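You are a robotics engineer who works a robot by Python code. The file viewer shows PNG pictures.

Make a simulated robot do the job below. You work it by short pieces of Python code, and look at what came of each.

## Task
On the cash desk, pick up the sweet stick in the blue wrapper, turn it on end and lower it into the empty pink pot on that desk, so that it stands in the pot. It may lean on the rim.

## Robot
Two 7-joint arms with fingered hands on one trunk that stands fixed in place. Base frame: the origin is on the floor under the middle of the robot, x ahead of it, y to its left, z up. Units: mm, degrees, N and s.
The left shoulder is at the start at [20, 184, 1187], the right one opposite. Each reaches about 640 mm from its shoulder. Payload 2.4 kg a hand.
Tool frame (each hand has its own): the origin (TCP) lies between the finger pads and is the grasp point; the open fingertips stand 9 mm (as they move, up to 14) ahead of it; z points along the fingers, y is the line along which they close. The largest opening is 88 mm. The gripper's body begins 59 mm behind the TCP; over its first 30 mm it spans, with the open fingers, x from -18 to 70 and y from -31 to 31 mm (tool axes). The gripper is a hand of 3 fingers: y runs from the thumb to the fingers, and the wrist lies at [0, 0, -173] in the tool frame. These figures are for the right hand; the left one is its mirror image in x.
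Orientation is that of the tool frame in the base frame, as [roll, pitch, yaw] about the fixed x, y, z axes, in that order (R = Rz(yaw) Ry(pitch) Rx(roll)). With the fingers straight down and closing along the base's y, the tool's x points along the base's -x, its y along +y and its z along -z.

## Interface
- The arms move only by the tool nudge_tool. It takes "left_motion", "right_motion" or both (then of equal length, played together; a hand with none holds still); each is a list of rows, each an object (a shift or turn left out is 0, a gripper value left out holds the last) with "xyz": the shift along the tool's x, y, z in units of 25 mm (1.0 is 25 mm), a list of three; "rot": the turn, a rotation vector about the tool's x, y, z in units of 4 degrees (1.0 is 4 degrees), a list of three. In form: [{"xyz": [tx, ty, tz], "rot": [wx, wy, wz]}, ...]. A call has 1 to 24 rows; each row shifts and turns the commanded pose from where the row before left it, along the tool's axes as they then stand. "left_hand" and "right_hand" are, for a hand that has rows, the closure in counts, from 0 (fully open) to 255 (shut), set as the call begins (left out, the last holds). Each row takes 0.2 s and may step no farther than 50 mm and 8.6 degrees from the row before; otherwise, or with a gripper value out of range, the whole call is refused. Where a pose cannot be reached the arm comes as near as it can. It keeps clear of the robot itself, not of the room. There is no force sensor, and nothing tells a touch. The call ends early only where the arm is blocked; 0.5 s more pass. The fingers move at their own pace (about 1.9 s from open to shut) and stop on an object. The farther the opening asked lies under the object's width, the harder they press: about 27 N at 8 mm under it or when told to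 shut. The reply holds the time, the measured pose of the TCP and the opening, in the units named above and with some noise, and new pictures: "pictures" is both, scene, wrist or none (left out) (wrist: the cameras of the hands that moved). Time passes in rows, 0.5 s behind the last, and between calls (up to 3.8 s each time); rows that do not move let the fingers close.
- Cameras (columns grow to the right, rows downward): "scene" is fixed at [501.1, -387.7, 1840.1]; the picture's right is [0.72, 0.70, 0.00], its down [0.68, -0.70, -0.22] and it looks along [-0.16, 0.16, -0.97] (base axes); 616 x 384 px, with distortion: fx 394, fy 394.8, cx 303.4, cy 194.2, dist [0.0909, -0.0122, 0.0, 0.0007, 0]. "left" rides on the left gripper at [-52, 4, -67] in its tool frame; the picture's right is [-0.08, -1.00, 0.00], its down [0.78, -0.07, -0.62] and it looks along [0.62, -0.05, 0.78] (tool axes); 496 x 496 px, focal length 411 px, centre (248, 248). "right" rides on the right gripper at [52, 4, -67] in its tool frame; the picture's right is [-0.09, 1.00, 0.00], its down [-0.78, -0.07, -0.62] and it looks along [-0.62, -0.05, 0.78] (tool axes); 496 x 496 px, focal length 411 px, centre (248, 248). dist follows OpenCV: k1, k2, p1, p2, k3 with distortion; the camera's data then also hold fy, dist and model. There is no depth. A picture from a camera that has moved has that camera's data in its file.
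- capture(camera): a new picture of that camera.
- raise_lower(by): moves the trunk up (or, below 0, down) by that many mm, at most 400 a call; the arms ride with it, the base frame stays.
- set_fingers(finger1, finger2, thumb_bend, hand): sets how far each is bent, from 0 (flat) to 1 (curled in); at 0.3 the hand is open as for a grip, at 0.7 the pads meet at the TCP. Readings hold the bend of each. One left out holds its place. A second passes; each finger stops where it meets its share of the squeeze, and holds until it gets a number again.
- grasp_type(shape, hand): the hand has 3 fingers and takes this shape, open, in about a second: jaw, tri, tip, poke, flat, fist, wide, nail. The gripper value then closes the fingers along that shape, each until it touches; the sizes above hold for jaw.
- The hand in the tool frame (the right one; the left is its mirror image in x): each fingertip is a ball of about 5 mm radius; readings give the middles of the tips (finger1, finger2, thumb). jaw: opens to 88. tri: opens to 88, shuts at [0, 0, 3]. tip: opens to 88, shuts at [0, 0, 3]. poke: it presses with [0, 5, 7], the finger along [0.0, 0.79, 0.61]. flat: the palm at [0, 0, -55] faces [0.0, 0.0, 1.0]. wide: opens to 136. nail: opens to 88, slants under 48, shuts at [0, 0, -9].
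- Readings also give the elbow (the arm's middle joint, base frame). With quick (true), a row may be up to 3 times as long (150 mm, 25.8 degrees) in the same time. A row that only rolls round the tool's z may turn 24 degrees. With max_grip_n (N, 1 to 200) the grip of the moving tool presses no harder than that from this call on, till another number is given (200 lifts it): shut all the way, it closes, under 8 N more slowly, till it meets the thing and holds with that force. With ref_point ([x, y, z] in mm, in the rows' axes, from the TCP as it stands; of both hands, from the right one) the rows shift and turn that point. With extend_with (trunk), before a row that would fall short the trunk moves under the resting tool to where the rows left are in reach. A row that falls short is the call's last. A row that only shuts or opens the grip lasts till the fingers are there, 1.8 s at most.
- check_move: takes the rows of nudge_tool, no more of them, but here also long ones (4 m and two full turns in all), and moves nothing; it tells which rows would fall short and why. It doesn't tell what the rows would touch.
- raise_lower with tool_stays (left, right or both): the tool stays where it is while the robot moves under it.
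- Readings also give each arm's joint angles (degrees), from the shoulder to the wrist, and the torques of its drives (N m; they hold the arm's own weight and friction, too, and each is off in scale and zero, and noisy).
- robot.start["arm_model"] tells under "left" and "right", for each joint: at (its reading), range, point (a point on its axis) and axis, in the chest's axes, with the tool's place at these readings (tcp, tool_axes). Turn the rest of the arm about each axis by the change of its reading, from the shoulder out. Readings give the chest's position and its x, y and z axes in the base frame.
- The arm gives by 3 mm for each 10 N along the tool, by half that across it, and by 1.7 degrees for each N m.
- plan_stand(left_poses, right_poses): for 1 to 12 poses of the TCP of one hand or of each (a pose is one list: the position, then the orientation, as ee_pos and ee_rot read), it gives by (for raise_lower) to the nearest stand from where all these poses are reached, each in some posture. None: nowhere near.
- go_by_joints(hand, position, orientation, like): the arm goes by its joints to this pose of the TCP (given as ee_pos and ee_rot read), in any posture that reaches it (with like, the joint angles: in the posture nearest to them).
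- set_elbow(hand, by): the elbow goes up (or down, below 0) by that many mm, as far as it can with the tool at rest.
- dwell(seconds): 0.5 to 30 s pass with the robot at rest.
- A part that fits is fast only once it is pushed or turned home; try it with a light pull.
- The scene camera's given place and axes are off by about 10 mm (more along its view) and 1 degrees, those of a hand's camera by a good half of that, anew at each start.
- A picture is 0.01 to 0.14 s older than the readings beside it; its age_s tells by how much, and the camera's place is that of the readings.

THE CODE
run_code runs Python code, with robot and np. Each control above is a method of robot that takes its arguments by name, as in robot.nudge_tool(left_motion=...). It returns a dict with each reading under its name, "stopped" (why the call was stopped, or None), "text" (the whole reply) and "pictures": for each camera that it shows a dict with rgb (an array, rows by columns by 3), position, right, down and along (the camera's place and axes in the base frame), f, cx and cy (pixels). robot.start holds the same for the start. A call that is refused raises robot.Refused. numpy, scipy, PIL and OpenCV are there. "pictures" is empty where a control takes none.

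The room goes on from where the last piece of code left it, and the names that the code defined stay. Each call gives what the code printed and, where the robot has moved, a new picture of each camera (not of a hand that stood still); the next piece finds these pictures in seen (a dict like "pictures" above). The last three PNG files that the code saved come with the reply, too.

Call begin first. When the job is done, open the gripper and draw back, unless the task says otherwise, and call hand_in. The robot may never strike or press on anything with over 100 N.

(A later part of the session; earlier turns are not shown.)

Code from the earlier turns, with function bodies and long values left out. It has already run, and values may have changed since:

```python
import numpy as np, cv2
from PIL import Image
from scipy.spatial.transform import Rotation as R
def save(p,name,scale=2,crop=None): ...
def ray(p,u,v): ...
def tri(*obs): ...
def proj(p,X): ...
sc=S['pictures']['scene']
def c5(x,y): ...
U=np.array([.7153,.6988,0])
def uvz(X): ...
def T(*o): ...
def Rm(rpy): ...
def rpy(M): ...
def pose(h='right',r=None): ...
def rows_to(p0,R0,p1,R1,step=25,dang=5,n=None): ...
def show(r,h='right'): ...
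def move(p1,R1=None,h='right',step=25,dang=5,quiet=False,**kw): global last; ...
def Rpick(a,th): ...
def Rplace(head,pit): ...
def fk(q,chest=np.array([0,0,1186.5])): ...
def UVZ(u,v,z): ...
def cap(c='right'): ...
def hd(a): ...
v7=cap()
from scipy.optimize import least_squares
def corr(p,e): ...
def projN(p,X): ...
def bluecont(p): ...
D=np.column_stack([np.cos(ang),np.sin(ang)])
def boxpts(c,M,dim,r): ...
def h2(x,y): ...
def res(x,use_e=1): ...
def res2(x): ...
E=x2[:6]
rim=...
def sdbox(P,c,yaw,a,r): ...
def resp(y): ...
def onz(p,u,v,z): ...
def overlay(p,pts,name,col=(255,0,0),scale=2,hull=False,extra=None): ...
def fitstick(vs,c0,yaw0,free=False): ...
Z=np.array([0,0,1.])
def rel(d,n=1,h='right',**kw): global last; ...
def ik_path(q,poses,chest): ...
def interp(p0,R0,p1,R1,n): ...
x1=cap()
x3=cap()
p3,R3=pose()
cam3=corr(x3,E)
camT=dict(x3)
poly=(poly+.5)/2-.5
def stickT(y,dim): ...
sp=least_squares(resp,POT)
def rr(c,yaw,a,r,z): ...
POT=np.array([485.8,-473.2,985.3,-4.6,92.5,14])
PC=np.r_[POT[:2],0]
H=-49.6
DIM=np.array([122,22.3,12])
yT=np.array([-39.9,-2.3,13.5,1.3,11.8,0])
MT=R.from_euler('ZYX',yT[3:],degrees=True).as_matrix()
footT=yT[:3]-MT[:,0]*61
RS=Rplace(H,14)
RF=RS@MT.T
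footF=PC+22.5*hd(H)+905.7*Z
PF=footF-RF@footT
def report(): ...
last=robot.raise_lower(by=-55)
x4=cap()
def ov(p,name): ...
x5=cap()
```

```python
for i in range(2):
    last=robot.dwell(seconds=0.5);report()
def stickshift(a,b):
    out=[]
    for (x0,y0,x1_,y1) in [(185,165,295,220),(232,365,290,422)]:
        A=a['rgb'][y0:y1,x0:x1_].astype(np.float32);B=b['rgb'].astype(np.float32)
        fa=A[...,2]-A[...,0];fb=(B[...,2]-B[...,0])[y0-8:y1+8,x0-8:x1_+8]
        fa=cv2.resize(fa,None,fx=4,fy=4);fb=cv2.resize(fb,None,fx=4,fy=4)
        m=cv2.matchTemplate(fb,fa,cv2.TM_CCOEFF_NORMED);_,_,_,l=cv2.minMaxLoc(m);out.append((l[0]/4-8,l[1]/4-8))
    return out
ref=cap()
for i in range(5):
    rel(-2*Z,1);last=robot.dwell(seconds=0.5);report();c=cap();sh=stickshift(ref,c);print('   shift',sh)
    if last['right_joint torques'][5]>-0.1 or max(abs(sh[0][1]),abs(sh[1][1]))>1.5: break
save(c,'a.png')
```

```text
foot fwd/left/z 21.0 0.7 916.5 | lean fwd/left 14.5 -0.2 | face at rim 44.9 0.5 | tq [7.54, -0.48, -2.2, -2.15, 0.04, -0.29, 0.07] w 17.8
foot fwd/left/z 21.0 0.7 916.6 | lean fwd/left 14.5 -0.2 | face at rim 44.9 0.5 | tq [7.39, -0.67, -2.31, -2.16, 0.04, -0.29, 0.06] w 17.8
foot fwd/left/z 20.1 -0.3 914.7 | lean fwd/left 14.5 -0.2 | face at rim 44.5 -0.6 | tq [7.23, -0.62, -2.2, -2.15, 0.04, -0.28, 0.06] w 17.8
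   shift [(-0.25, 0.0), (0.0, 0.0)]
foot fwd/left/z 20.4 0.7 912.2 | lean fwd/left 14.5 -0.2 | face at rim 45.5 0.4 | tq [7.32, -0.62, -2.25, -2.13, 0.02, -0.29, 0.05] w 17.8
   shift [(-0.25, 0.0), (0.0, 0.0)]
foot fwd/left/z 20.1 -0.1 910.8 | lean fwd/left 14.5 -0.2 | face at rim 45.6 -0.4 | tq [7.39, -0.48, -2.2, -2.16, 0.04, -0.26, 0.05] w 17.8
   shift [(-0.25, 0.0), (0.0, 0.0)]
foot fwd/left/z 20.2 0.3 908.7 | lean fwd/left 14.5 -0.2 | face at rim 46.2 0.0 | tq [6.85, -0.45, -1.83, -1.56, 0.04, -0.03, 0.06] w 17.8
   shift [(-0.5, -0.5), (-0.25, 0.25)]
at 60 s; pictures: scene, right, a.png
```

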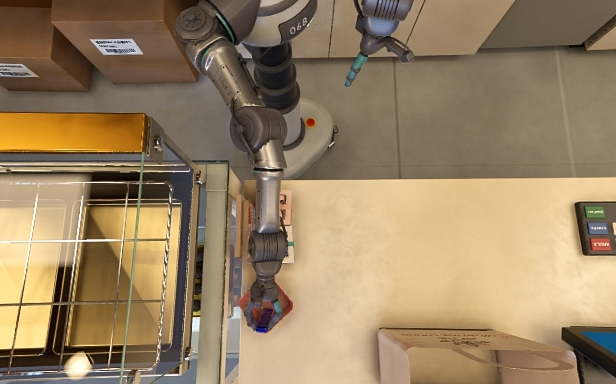

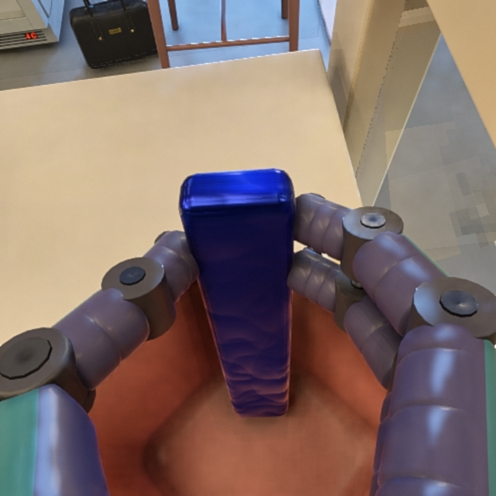

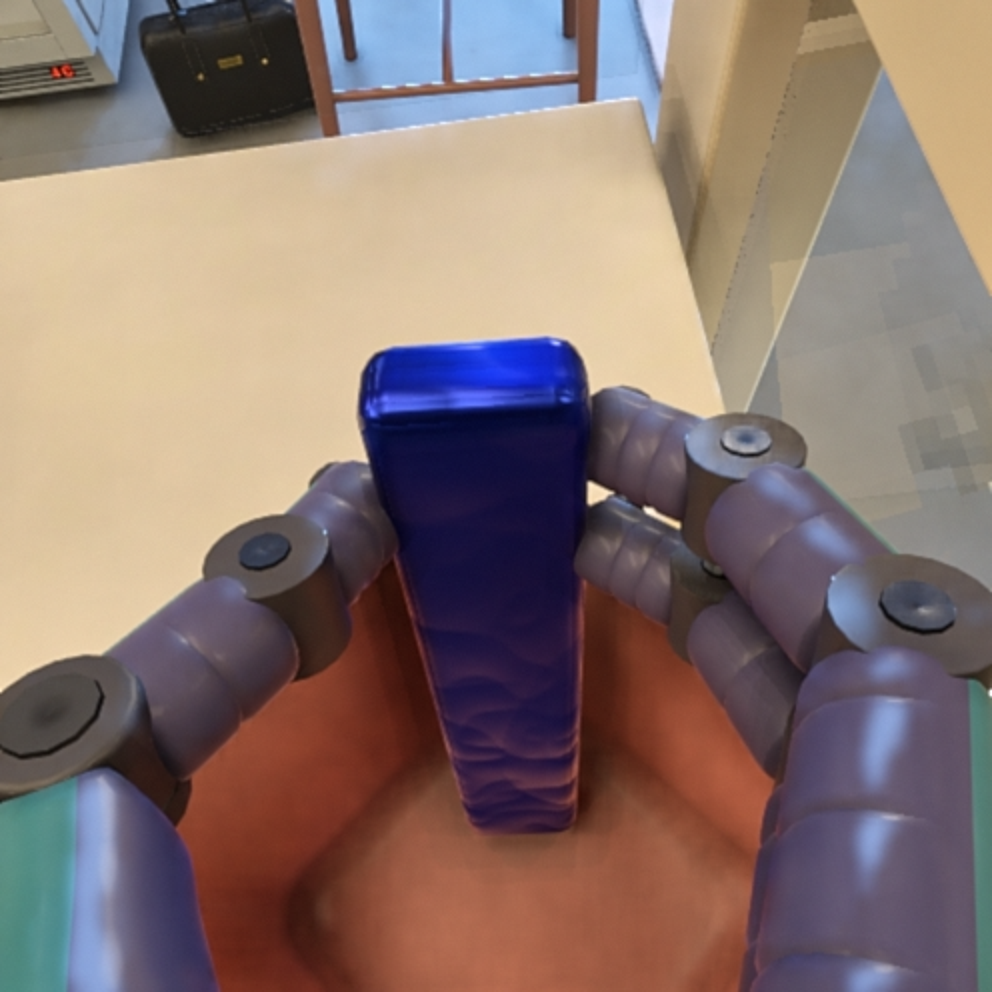

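```python
rel(1.5*Z,1);last=robot.dwell(seconds=0.5);report()
rel(3.5*hd(H),2);last=robot.dwell(seconds=0.5);report();print(stickshift(ref,cap()))
for i in range(3):
    rel(-1.0*Z,1);last=robot.dwell(seconds=0.5);report();c=cap();print('   shift',stickshift(ref,c))
    if last['right_joint torques'][5]>-0.19: break
save(c,'a.png')
```

```text
foot fwd/left/z 18.8 1.4 909.5 | lean fwd/left 14.5 -0.2 | face at rim 44.6 1.1 | tq [7.28, -0.53, -2.24, -2.19, 0.02, -0.27, 0.06] w 17.8
foot fwd/left/z 23.8 -0.4 909.8 | lean fwd/left 14.4 -0.2 | face at rim 49.3 -0.7 | tq [7.38, -0.83, -2.17, -2.07, 0.03, -0.29, 0.06] w 17.8
[(-0.25, 0.0), (-0.25, 0.25)]
foot fwd/left/z 23.8 -0.2 909.8 | lean fwd/left 14.4 -0.2 | face at rim 49.3 -0.5 | tq [7.39, -0.39, -2.21, -2.15, 0.03, -0.27, 0.05] w 17.8
   shift [(-0.25, 0.0), (-0.25, 0.25)]
foot fwd/left/z 24.3 1.0 909.2 | lean fwd/left 14.3 -0.2 | face at rim 49.8 0.6 | tq [6.1, -0.31, -1.41, -1.24, 0.07, 0.19, 0.05] w 17.8
   shift [(-0.75, -0.75), (0.5, -0.75)]
at 64 s; pictures: scene, a.png
```

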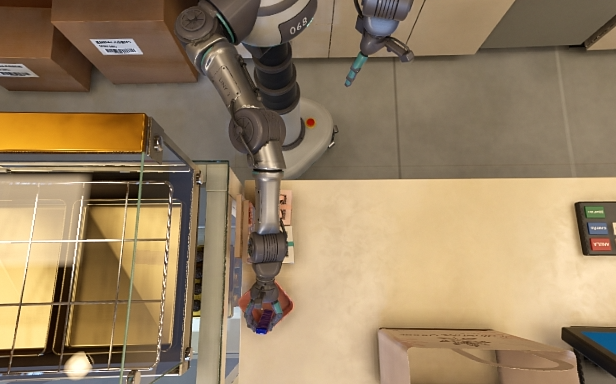

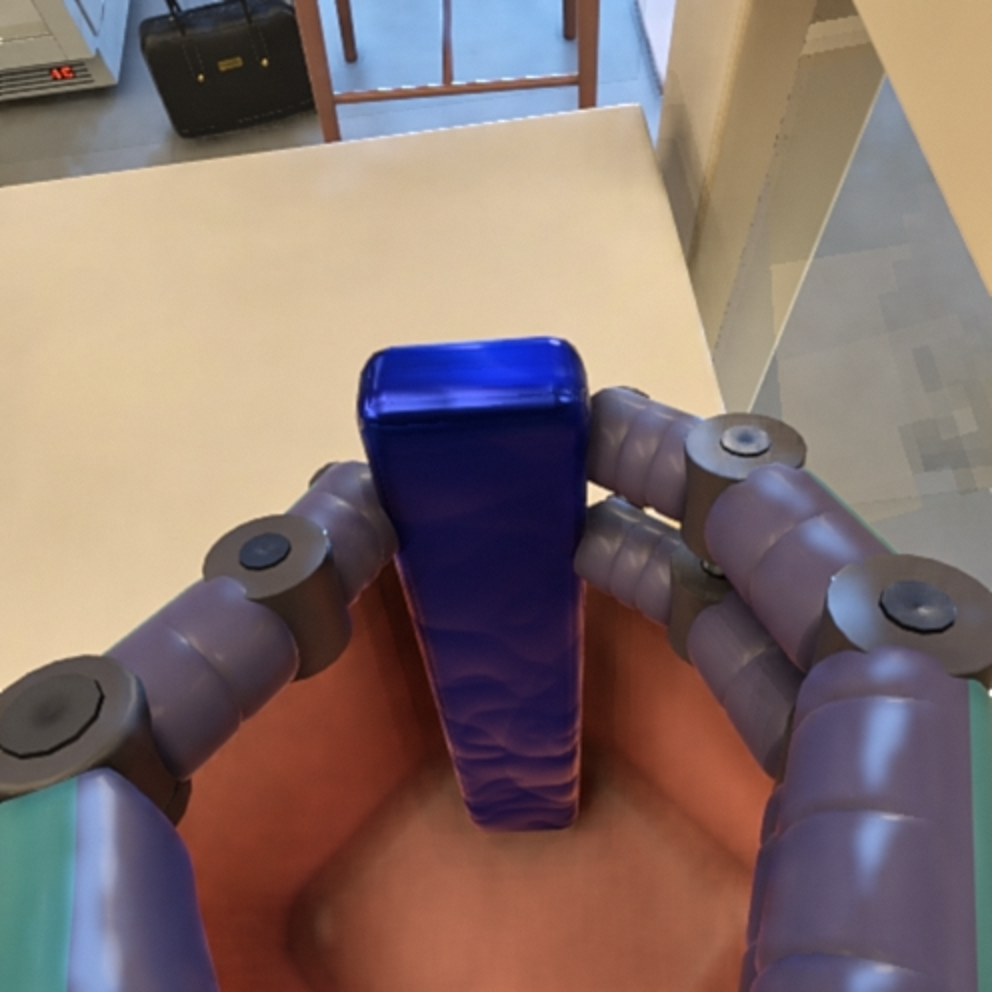

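```python
last=robot.nudge_tool(right_motion=[{}]*3,right_hand=175);report();a=cap()
last=robot.nudge_tool(right_motion=[{}]*3,right_hand=135);report()
last=robot.dwell(seconds=1);show(last);b=cap()
save(a,'a.png');save(b,'b.png')
```

```text
foot fwd/left/z 22.7 1.0 907.4 | lean fwd/left 14.4 -0.2 | face at rim 48.8 0.7 | tq [6.92, -0.09, -2.26, -2.32, 0.06, -0.24, 0.08] w 27.4
foot fwd/left/z 22.7 1.0 907.4 | lean fwd/left 14.4 -0.2 | face at rim 48.8 0.7 | tq [7.25, -0.36, -2.22, -2.01, 0.03, -0.24, 0.04] w 40.6
t 67.6 stopped None
  ee_pos [513.3, -506.7, 1008.3]
  ee_rot [177.7, -63.8, -47.2]
  width 40.6
  fingertips [[8.7, 24.1, 3.2], [-7.6, 26.1, 3.9], [0.7, -25.9, 3.7]]
  joint angles [97.5, 10.5, -53.4, 44.8, -145.7, 6.9, -68.0]
  joint torques [7.25, -0.46, -2.25, -2.05, 0.04, -0.25, 0.06]
  elbow [254.2, -249.7, 1148.2]
  tcp uvz [  13.1  721.1 1008.3] elbow uvz [   7.3  356.2 1148.2] chest [0.6, -0.0, 1131.7]
at 68 s; pictures: scene, right, a.png, b.png
```

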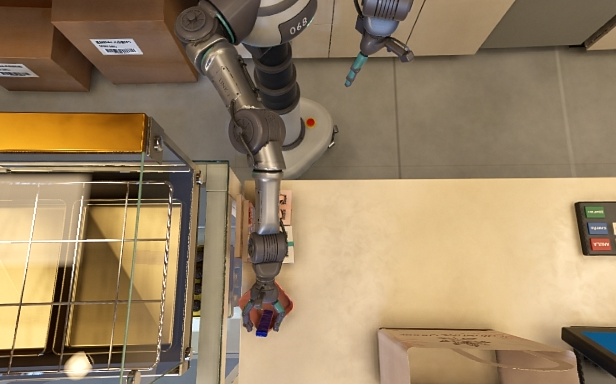

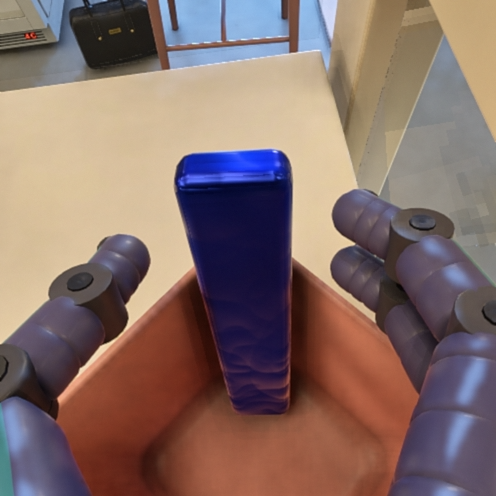

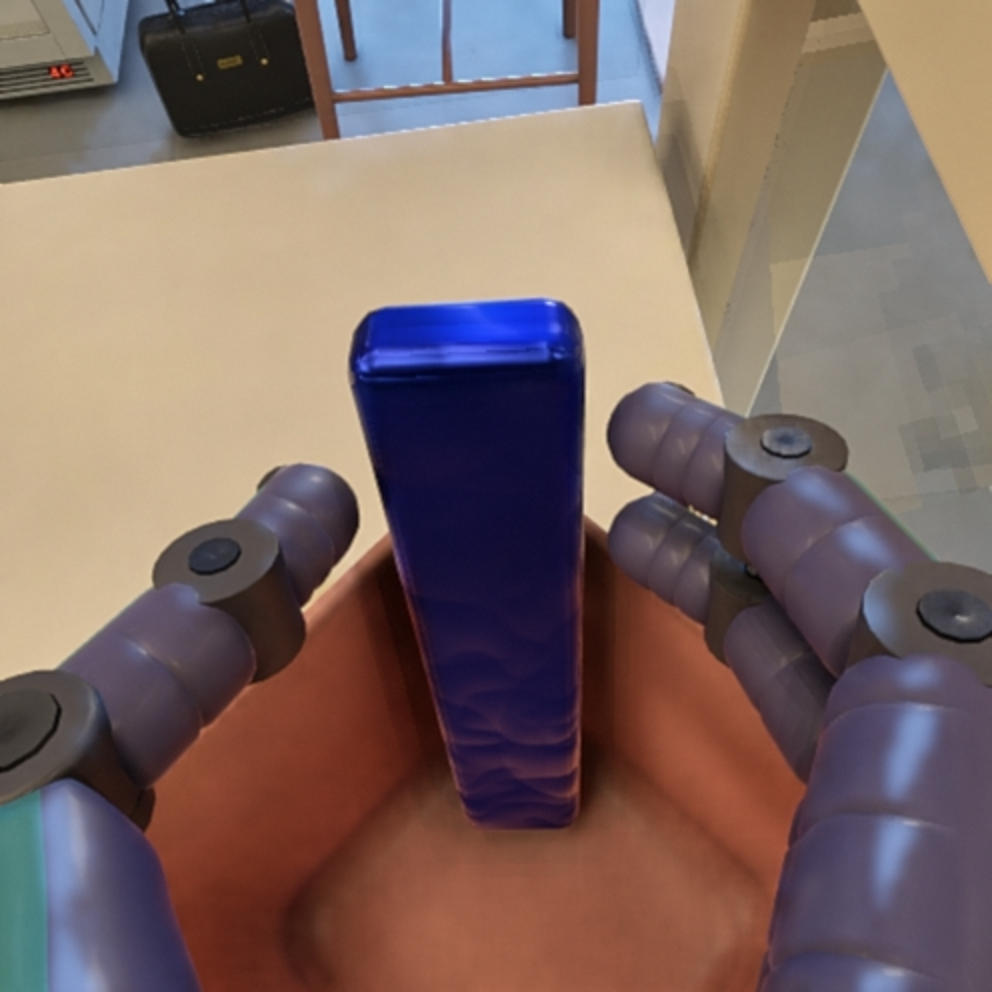

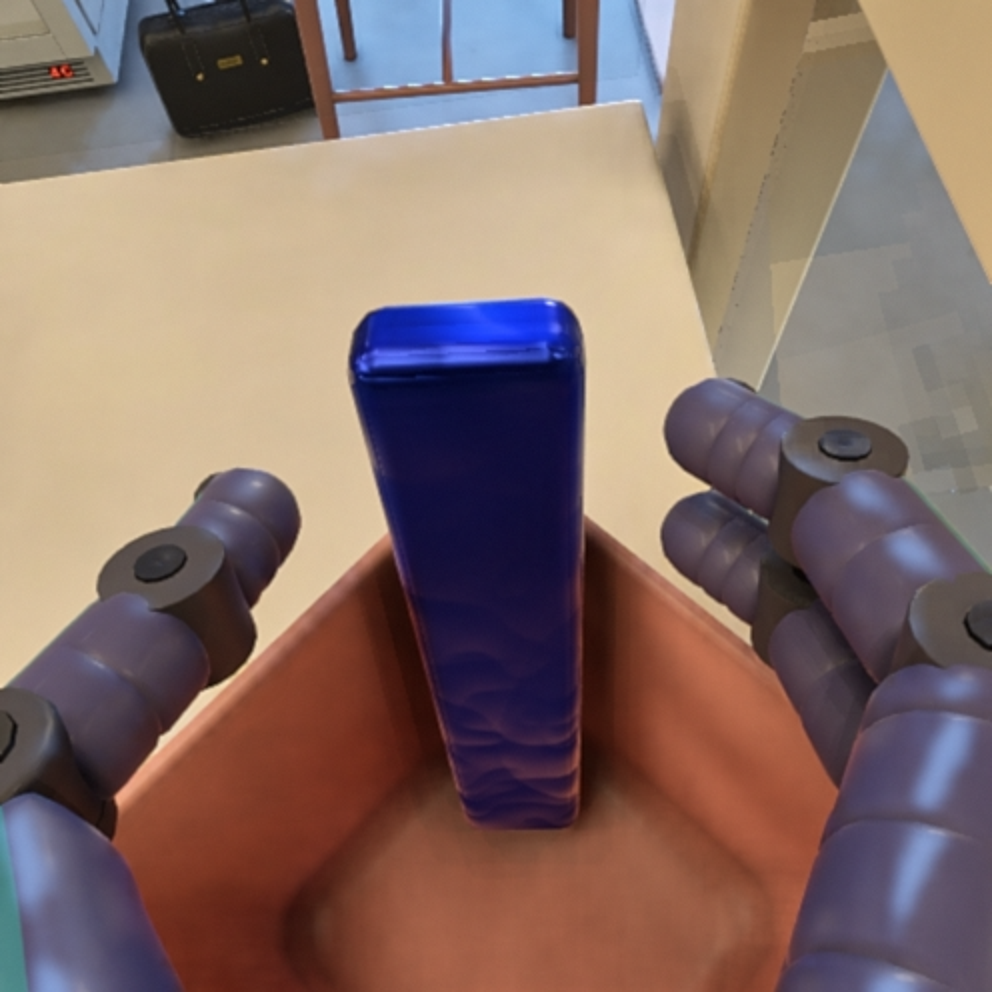

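```python
rel(-18*hd(H)+22*Z,4);show(last)
last=robot.raise_lower(by=55)
rel(-20*hd(H)+30*Z+15*U,3);show(last)
y1=cap();save(y1,'a.png')
```

```text
t 68.8 stopped None
  ee_pos [500.6, -493.7, 1030.3]
  ee_rot [177.7, -63.7, -47.3]
  width 40.6
  fingertips [[8.7, 24.1, 3.2], [-7.6, 26.1, 3.9], [0.7, -25.9, 3.7]]
  joint angles [107.1, 6.8, -47.6, 58.5, -148.4, 1.6, -73.7]
  joint torques [7.33, -0.82, -2.27, -2.45, 0.01, -0.17, 0.02]
  elbow [250.3, -232.5, 1183.4]
  tcp uvz [  13.1  703.  1030.3] elbow uvz [  16.6  341.2 1183.4] chest [0.5, -0.0, 1131.7]
t 71.1 stopped None
  ee_pos [499.9, -467.3, 1115.4]
  ee_rot [177.9, -63.8, -47.2]
  width 40.6
  fingertips [[8.7, 24.1, 3.2], [-7.6, 26.1, 3.9], [0.7, -25.9, 3.7]]
  joint angles [113.4, 0.3, -48.4, 66.6, -150.5, 2.6, -71.7]
  joint torques [6.65, -1.15, -2.66, -2.54, 0.11, -0.21, 0.09]
  elbow [245.9, -205.1, 1266.3]
  tcp uvz [  31.   683.6 1115.4] elbow uvz [  32.6  318.5 1266.3] chest [0.6, -1.4, 1186.3]
at 71 s; pictures: scene, right, left, a.png
```

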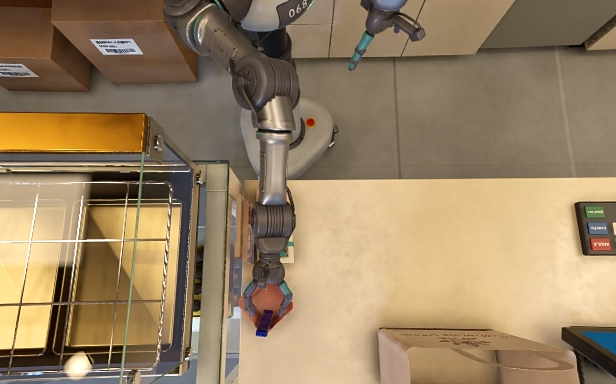

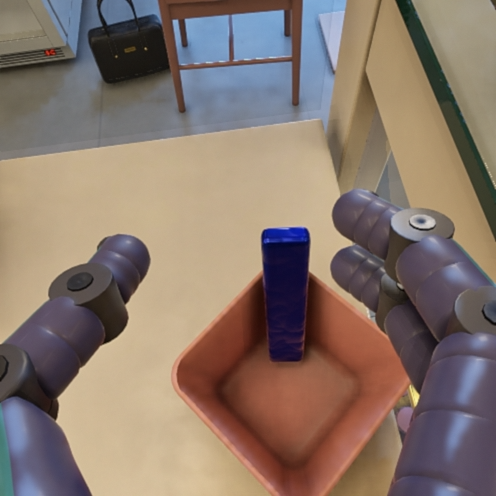

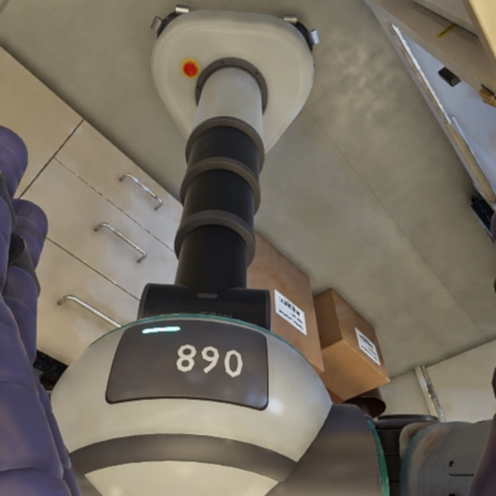

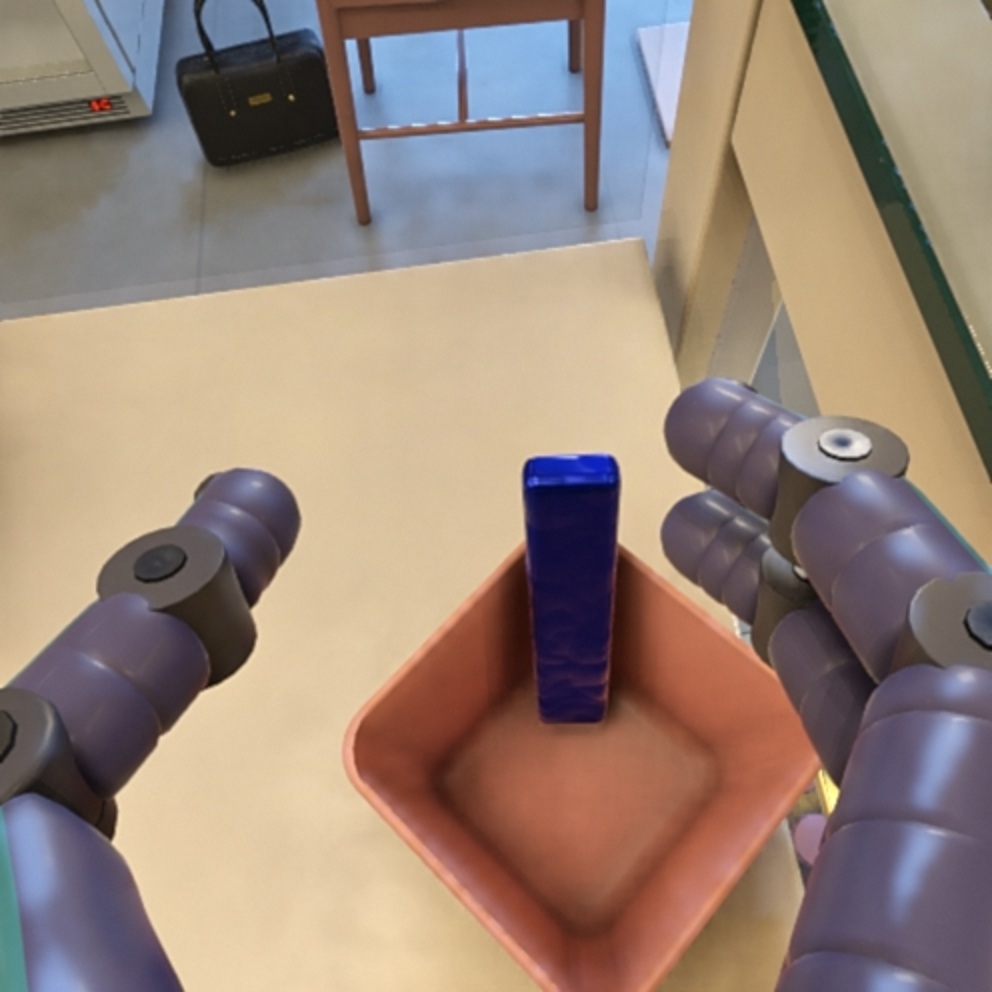

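```python
move(UVZ(130,600,1160),Rplace(-55,35),step=15,right_hand=0)
sA=cap('scene');yA=cap()
last=robot.dwell(seconds=8)
sB=cap('scene');yB=cap()
crop=(200,160,420,360)
im=np.hstack([p['rgb'][crop[1]:crop[3],crop[0]:crop[2]] for p in (sc,sB)])
Image.fromarray(im).resize((im.shape[1]*3,im.shape[0]*3),Image.BICUBIC).save('a.png')
Image.fromarray(np.hstack([yA['rgb'],yB['rgb']])).save('b.png')
```

```text
t 73.5 stopped None
  ee_pos [511.2, -338.0, 1159.5]
  ee_rot [179.7, -55.3, -54.4]
  width 87.7
  fingertips [[8.1, 49.6, 2.7], [-8.8, 49.6, 3.0], [0.4, -49.7, 2.7]]
  joint angles [110.9, -23.8, -68.2, 64.6, -138.8, 35.9, -58.0]
  joint torques [7.37, 0.3, -3.43, -1.31, 0.0, -0.21, 0.07]
  elbow [237.5, -108.1, 1259.7]
  tcp uvz [ 129.5  599.  1159.5] elbow uvz [  94.3  243.3 1259.7] chest [0.6, -1.2, 1186.5]
at 82 s; pictures: scene, right, a.png, b.png
```

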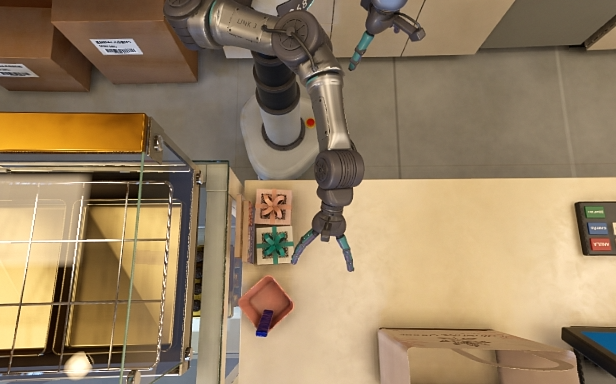

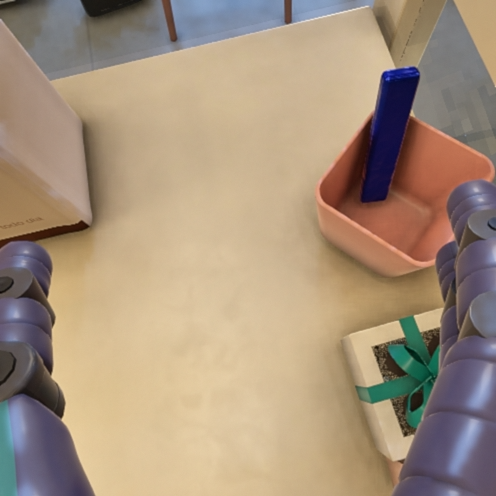

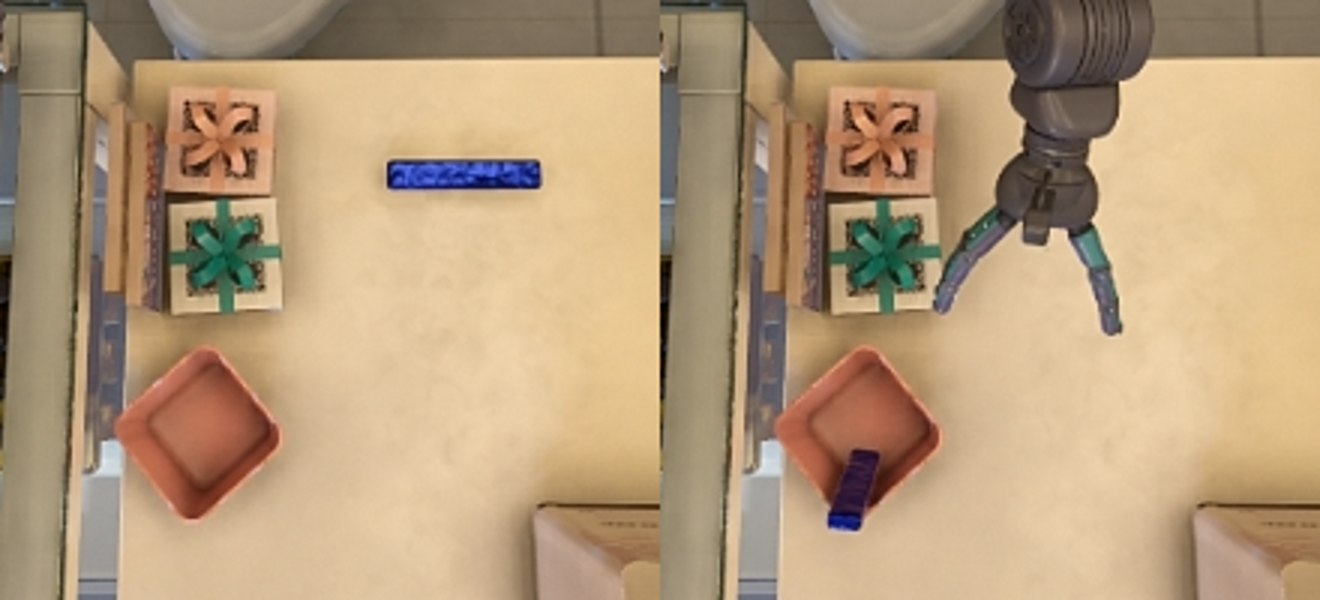

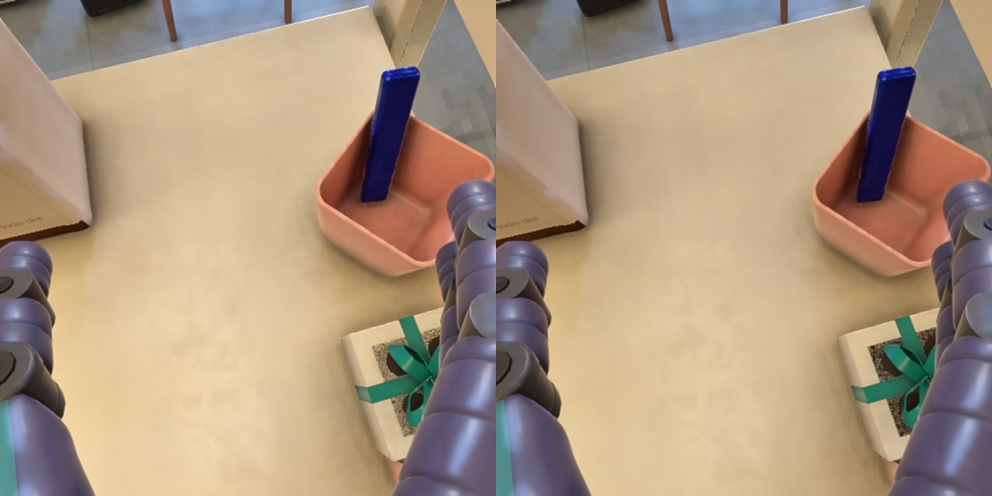

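Request:
hand_in()

```text
Handed in.
```

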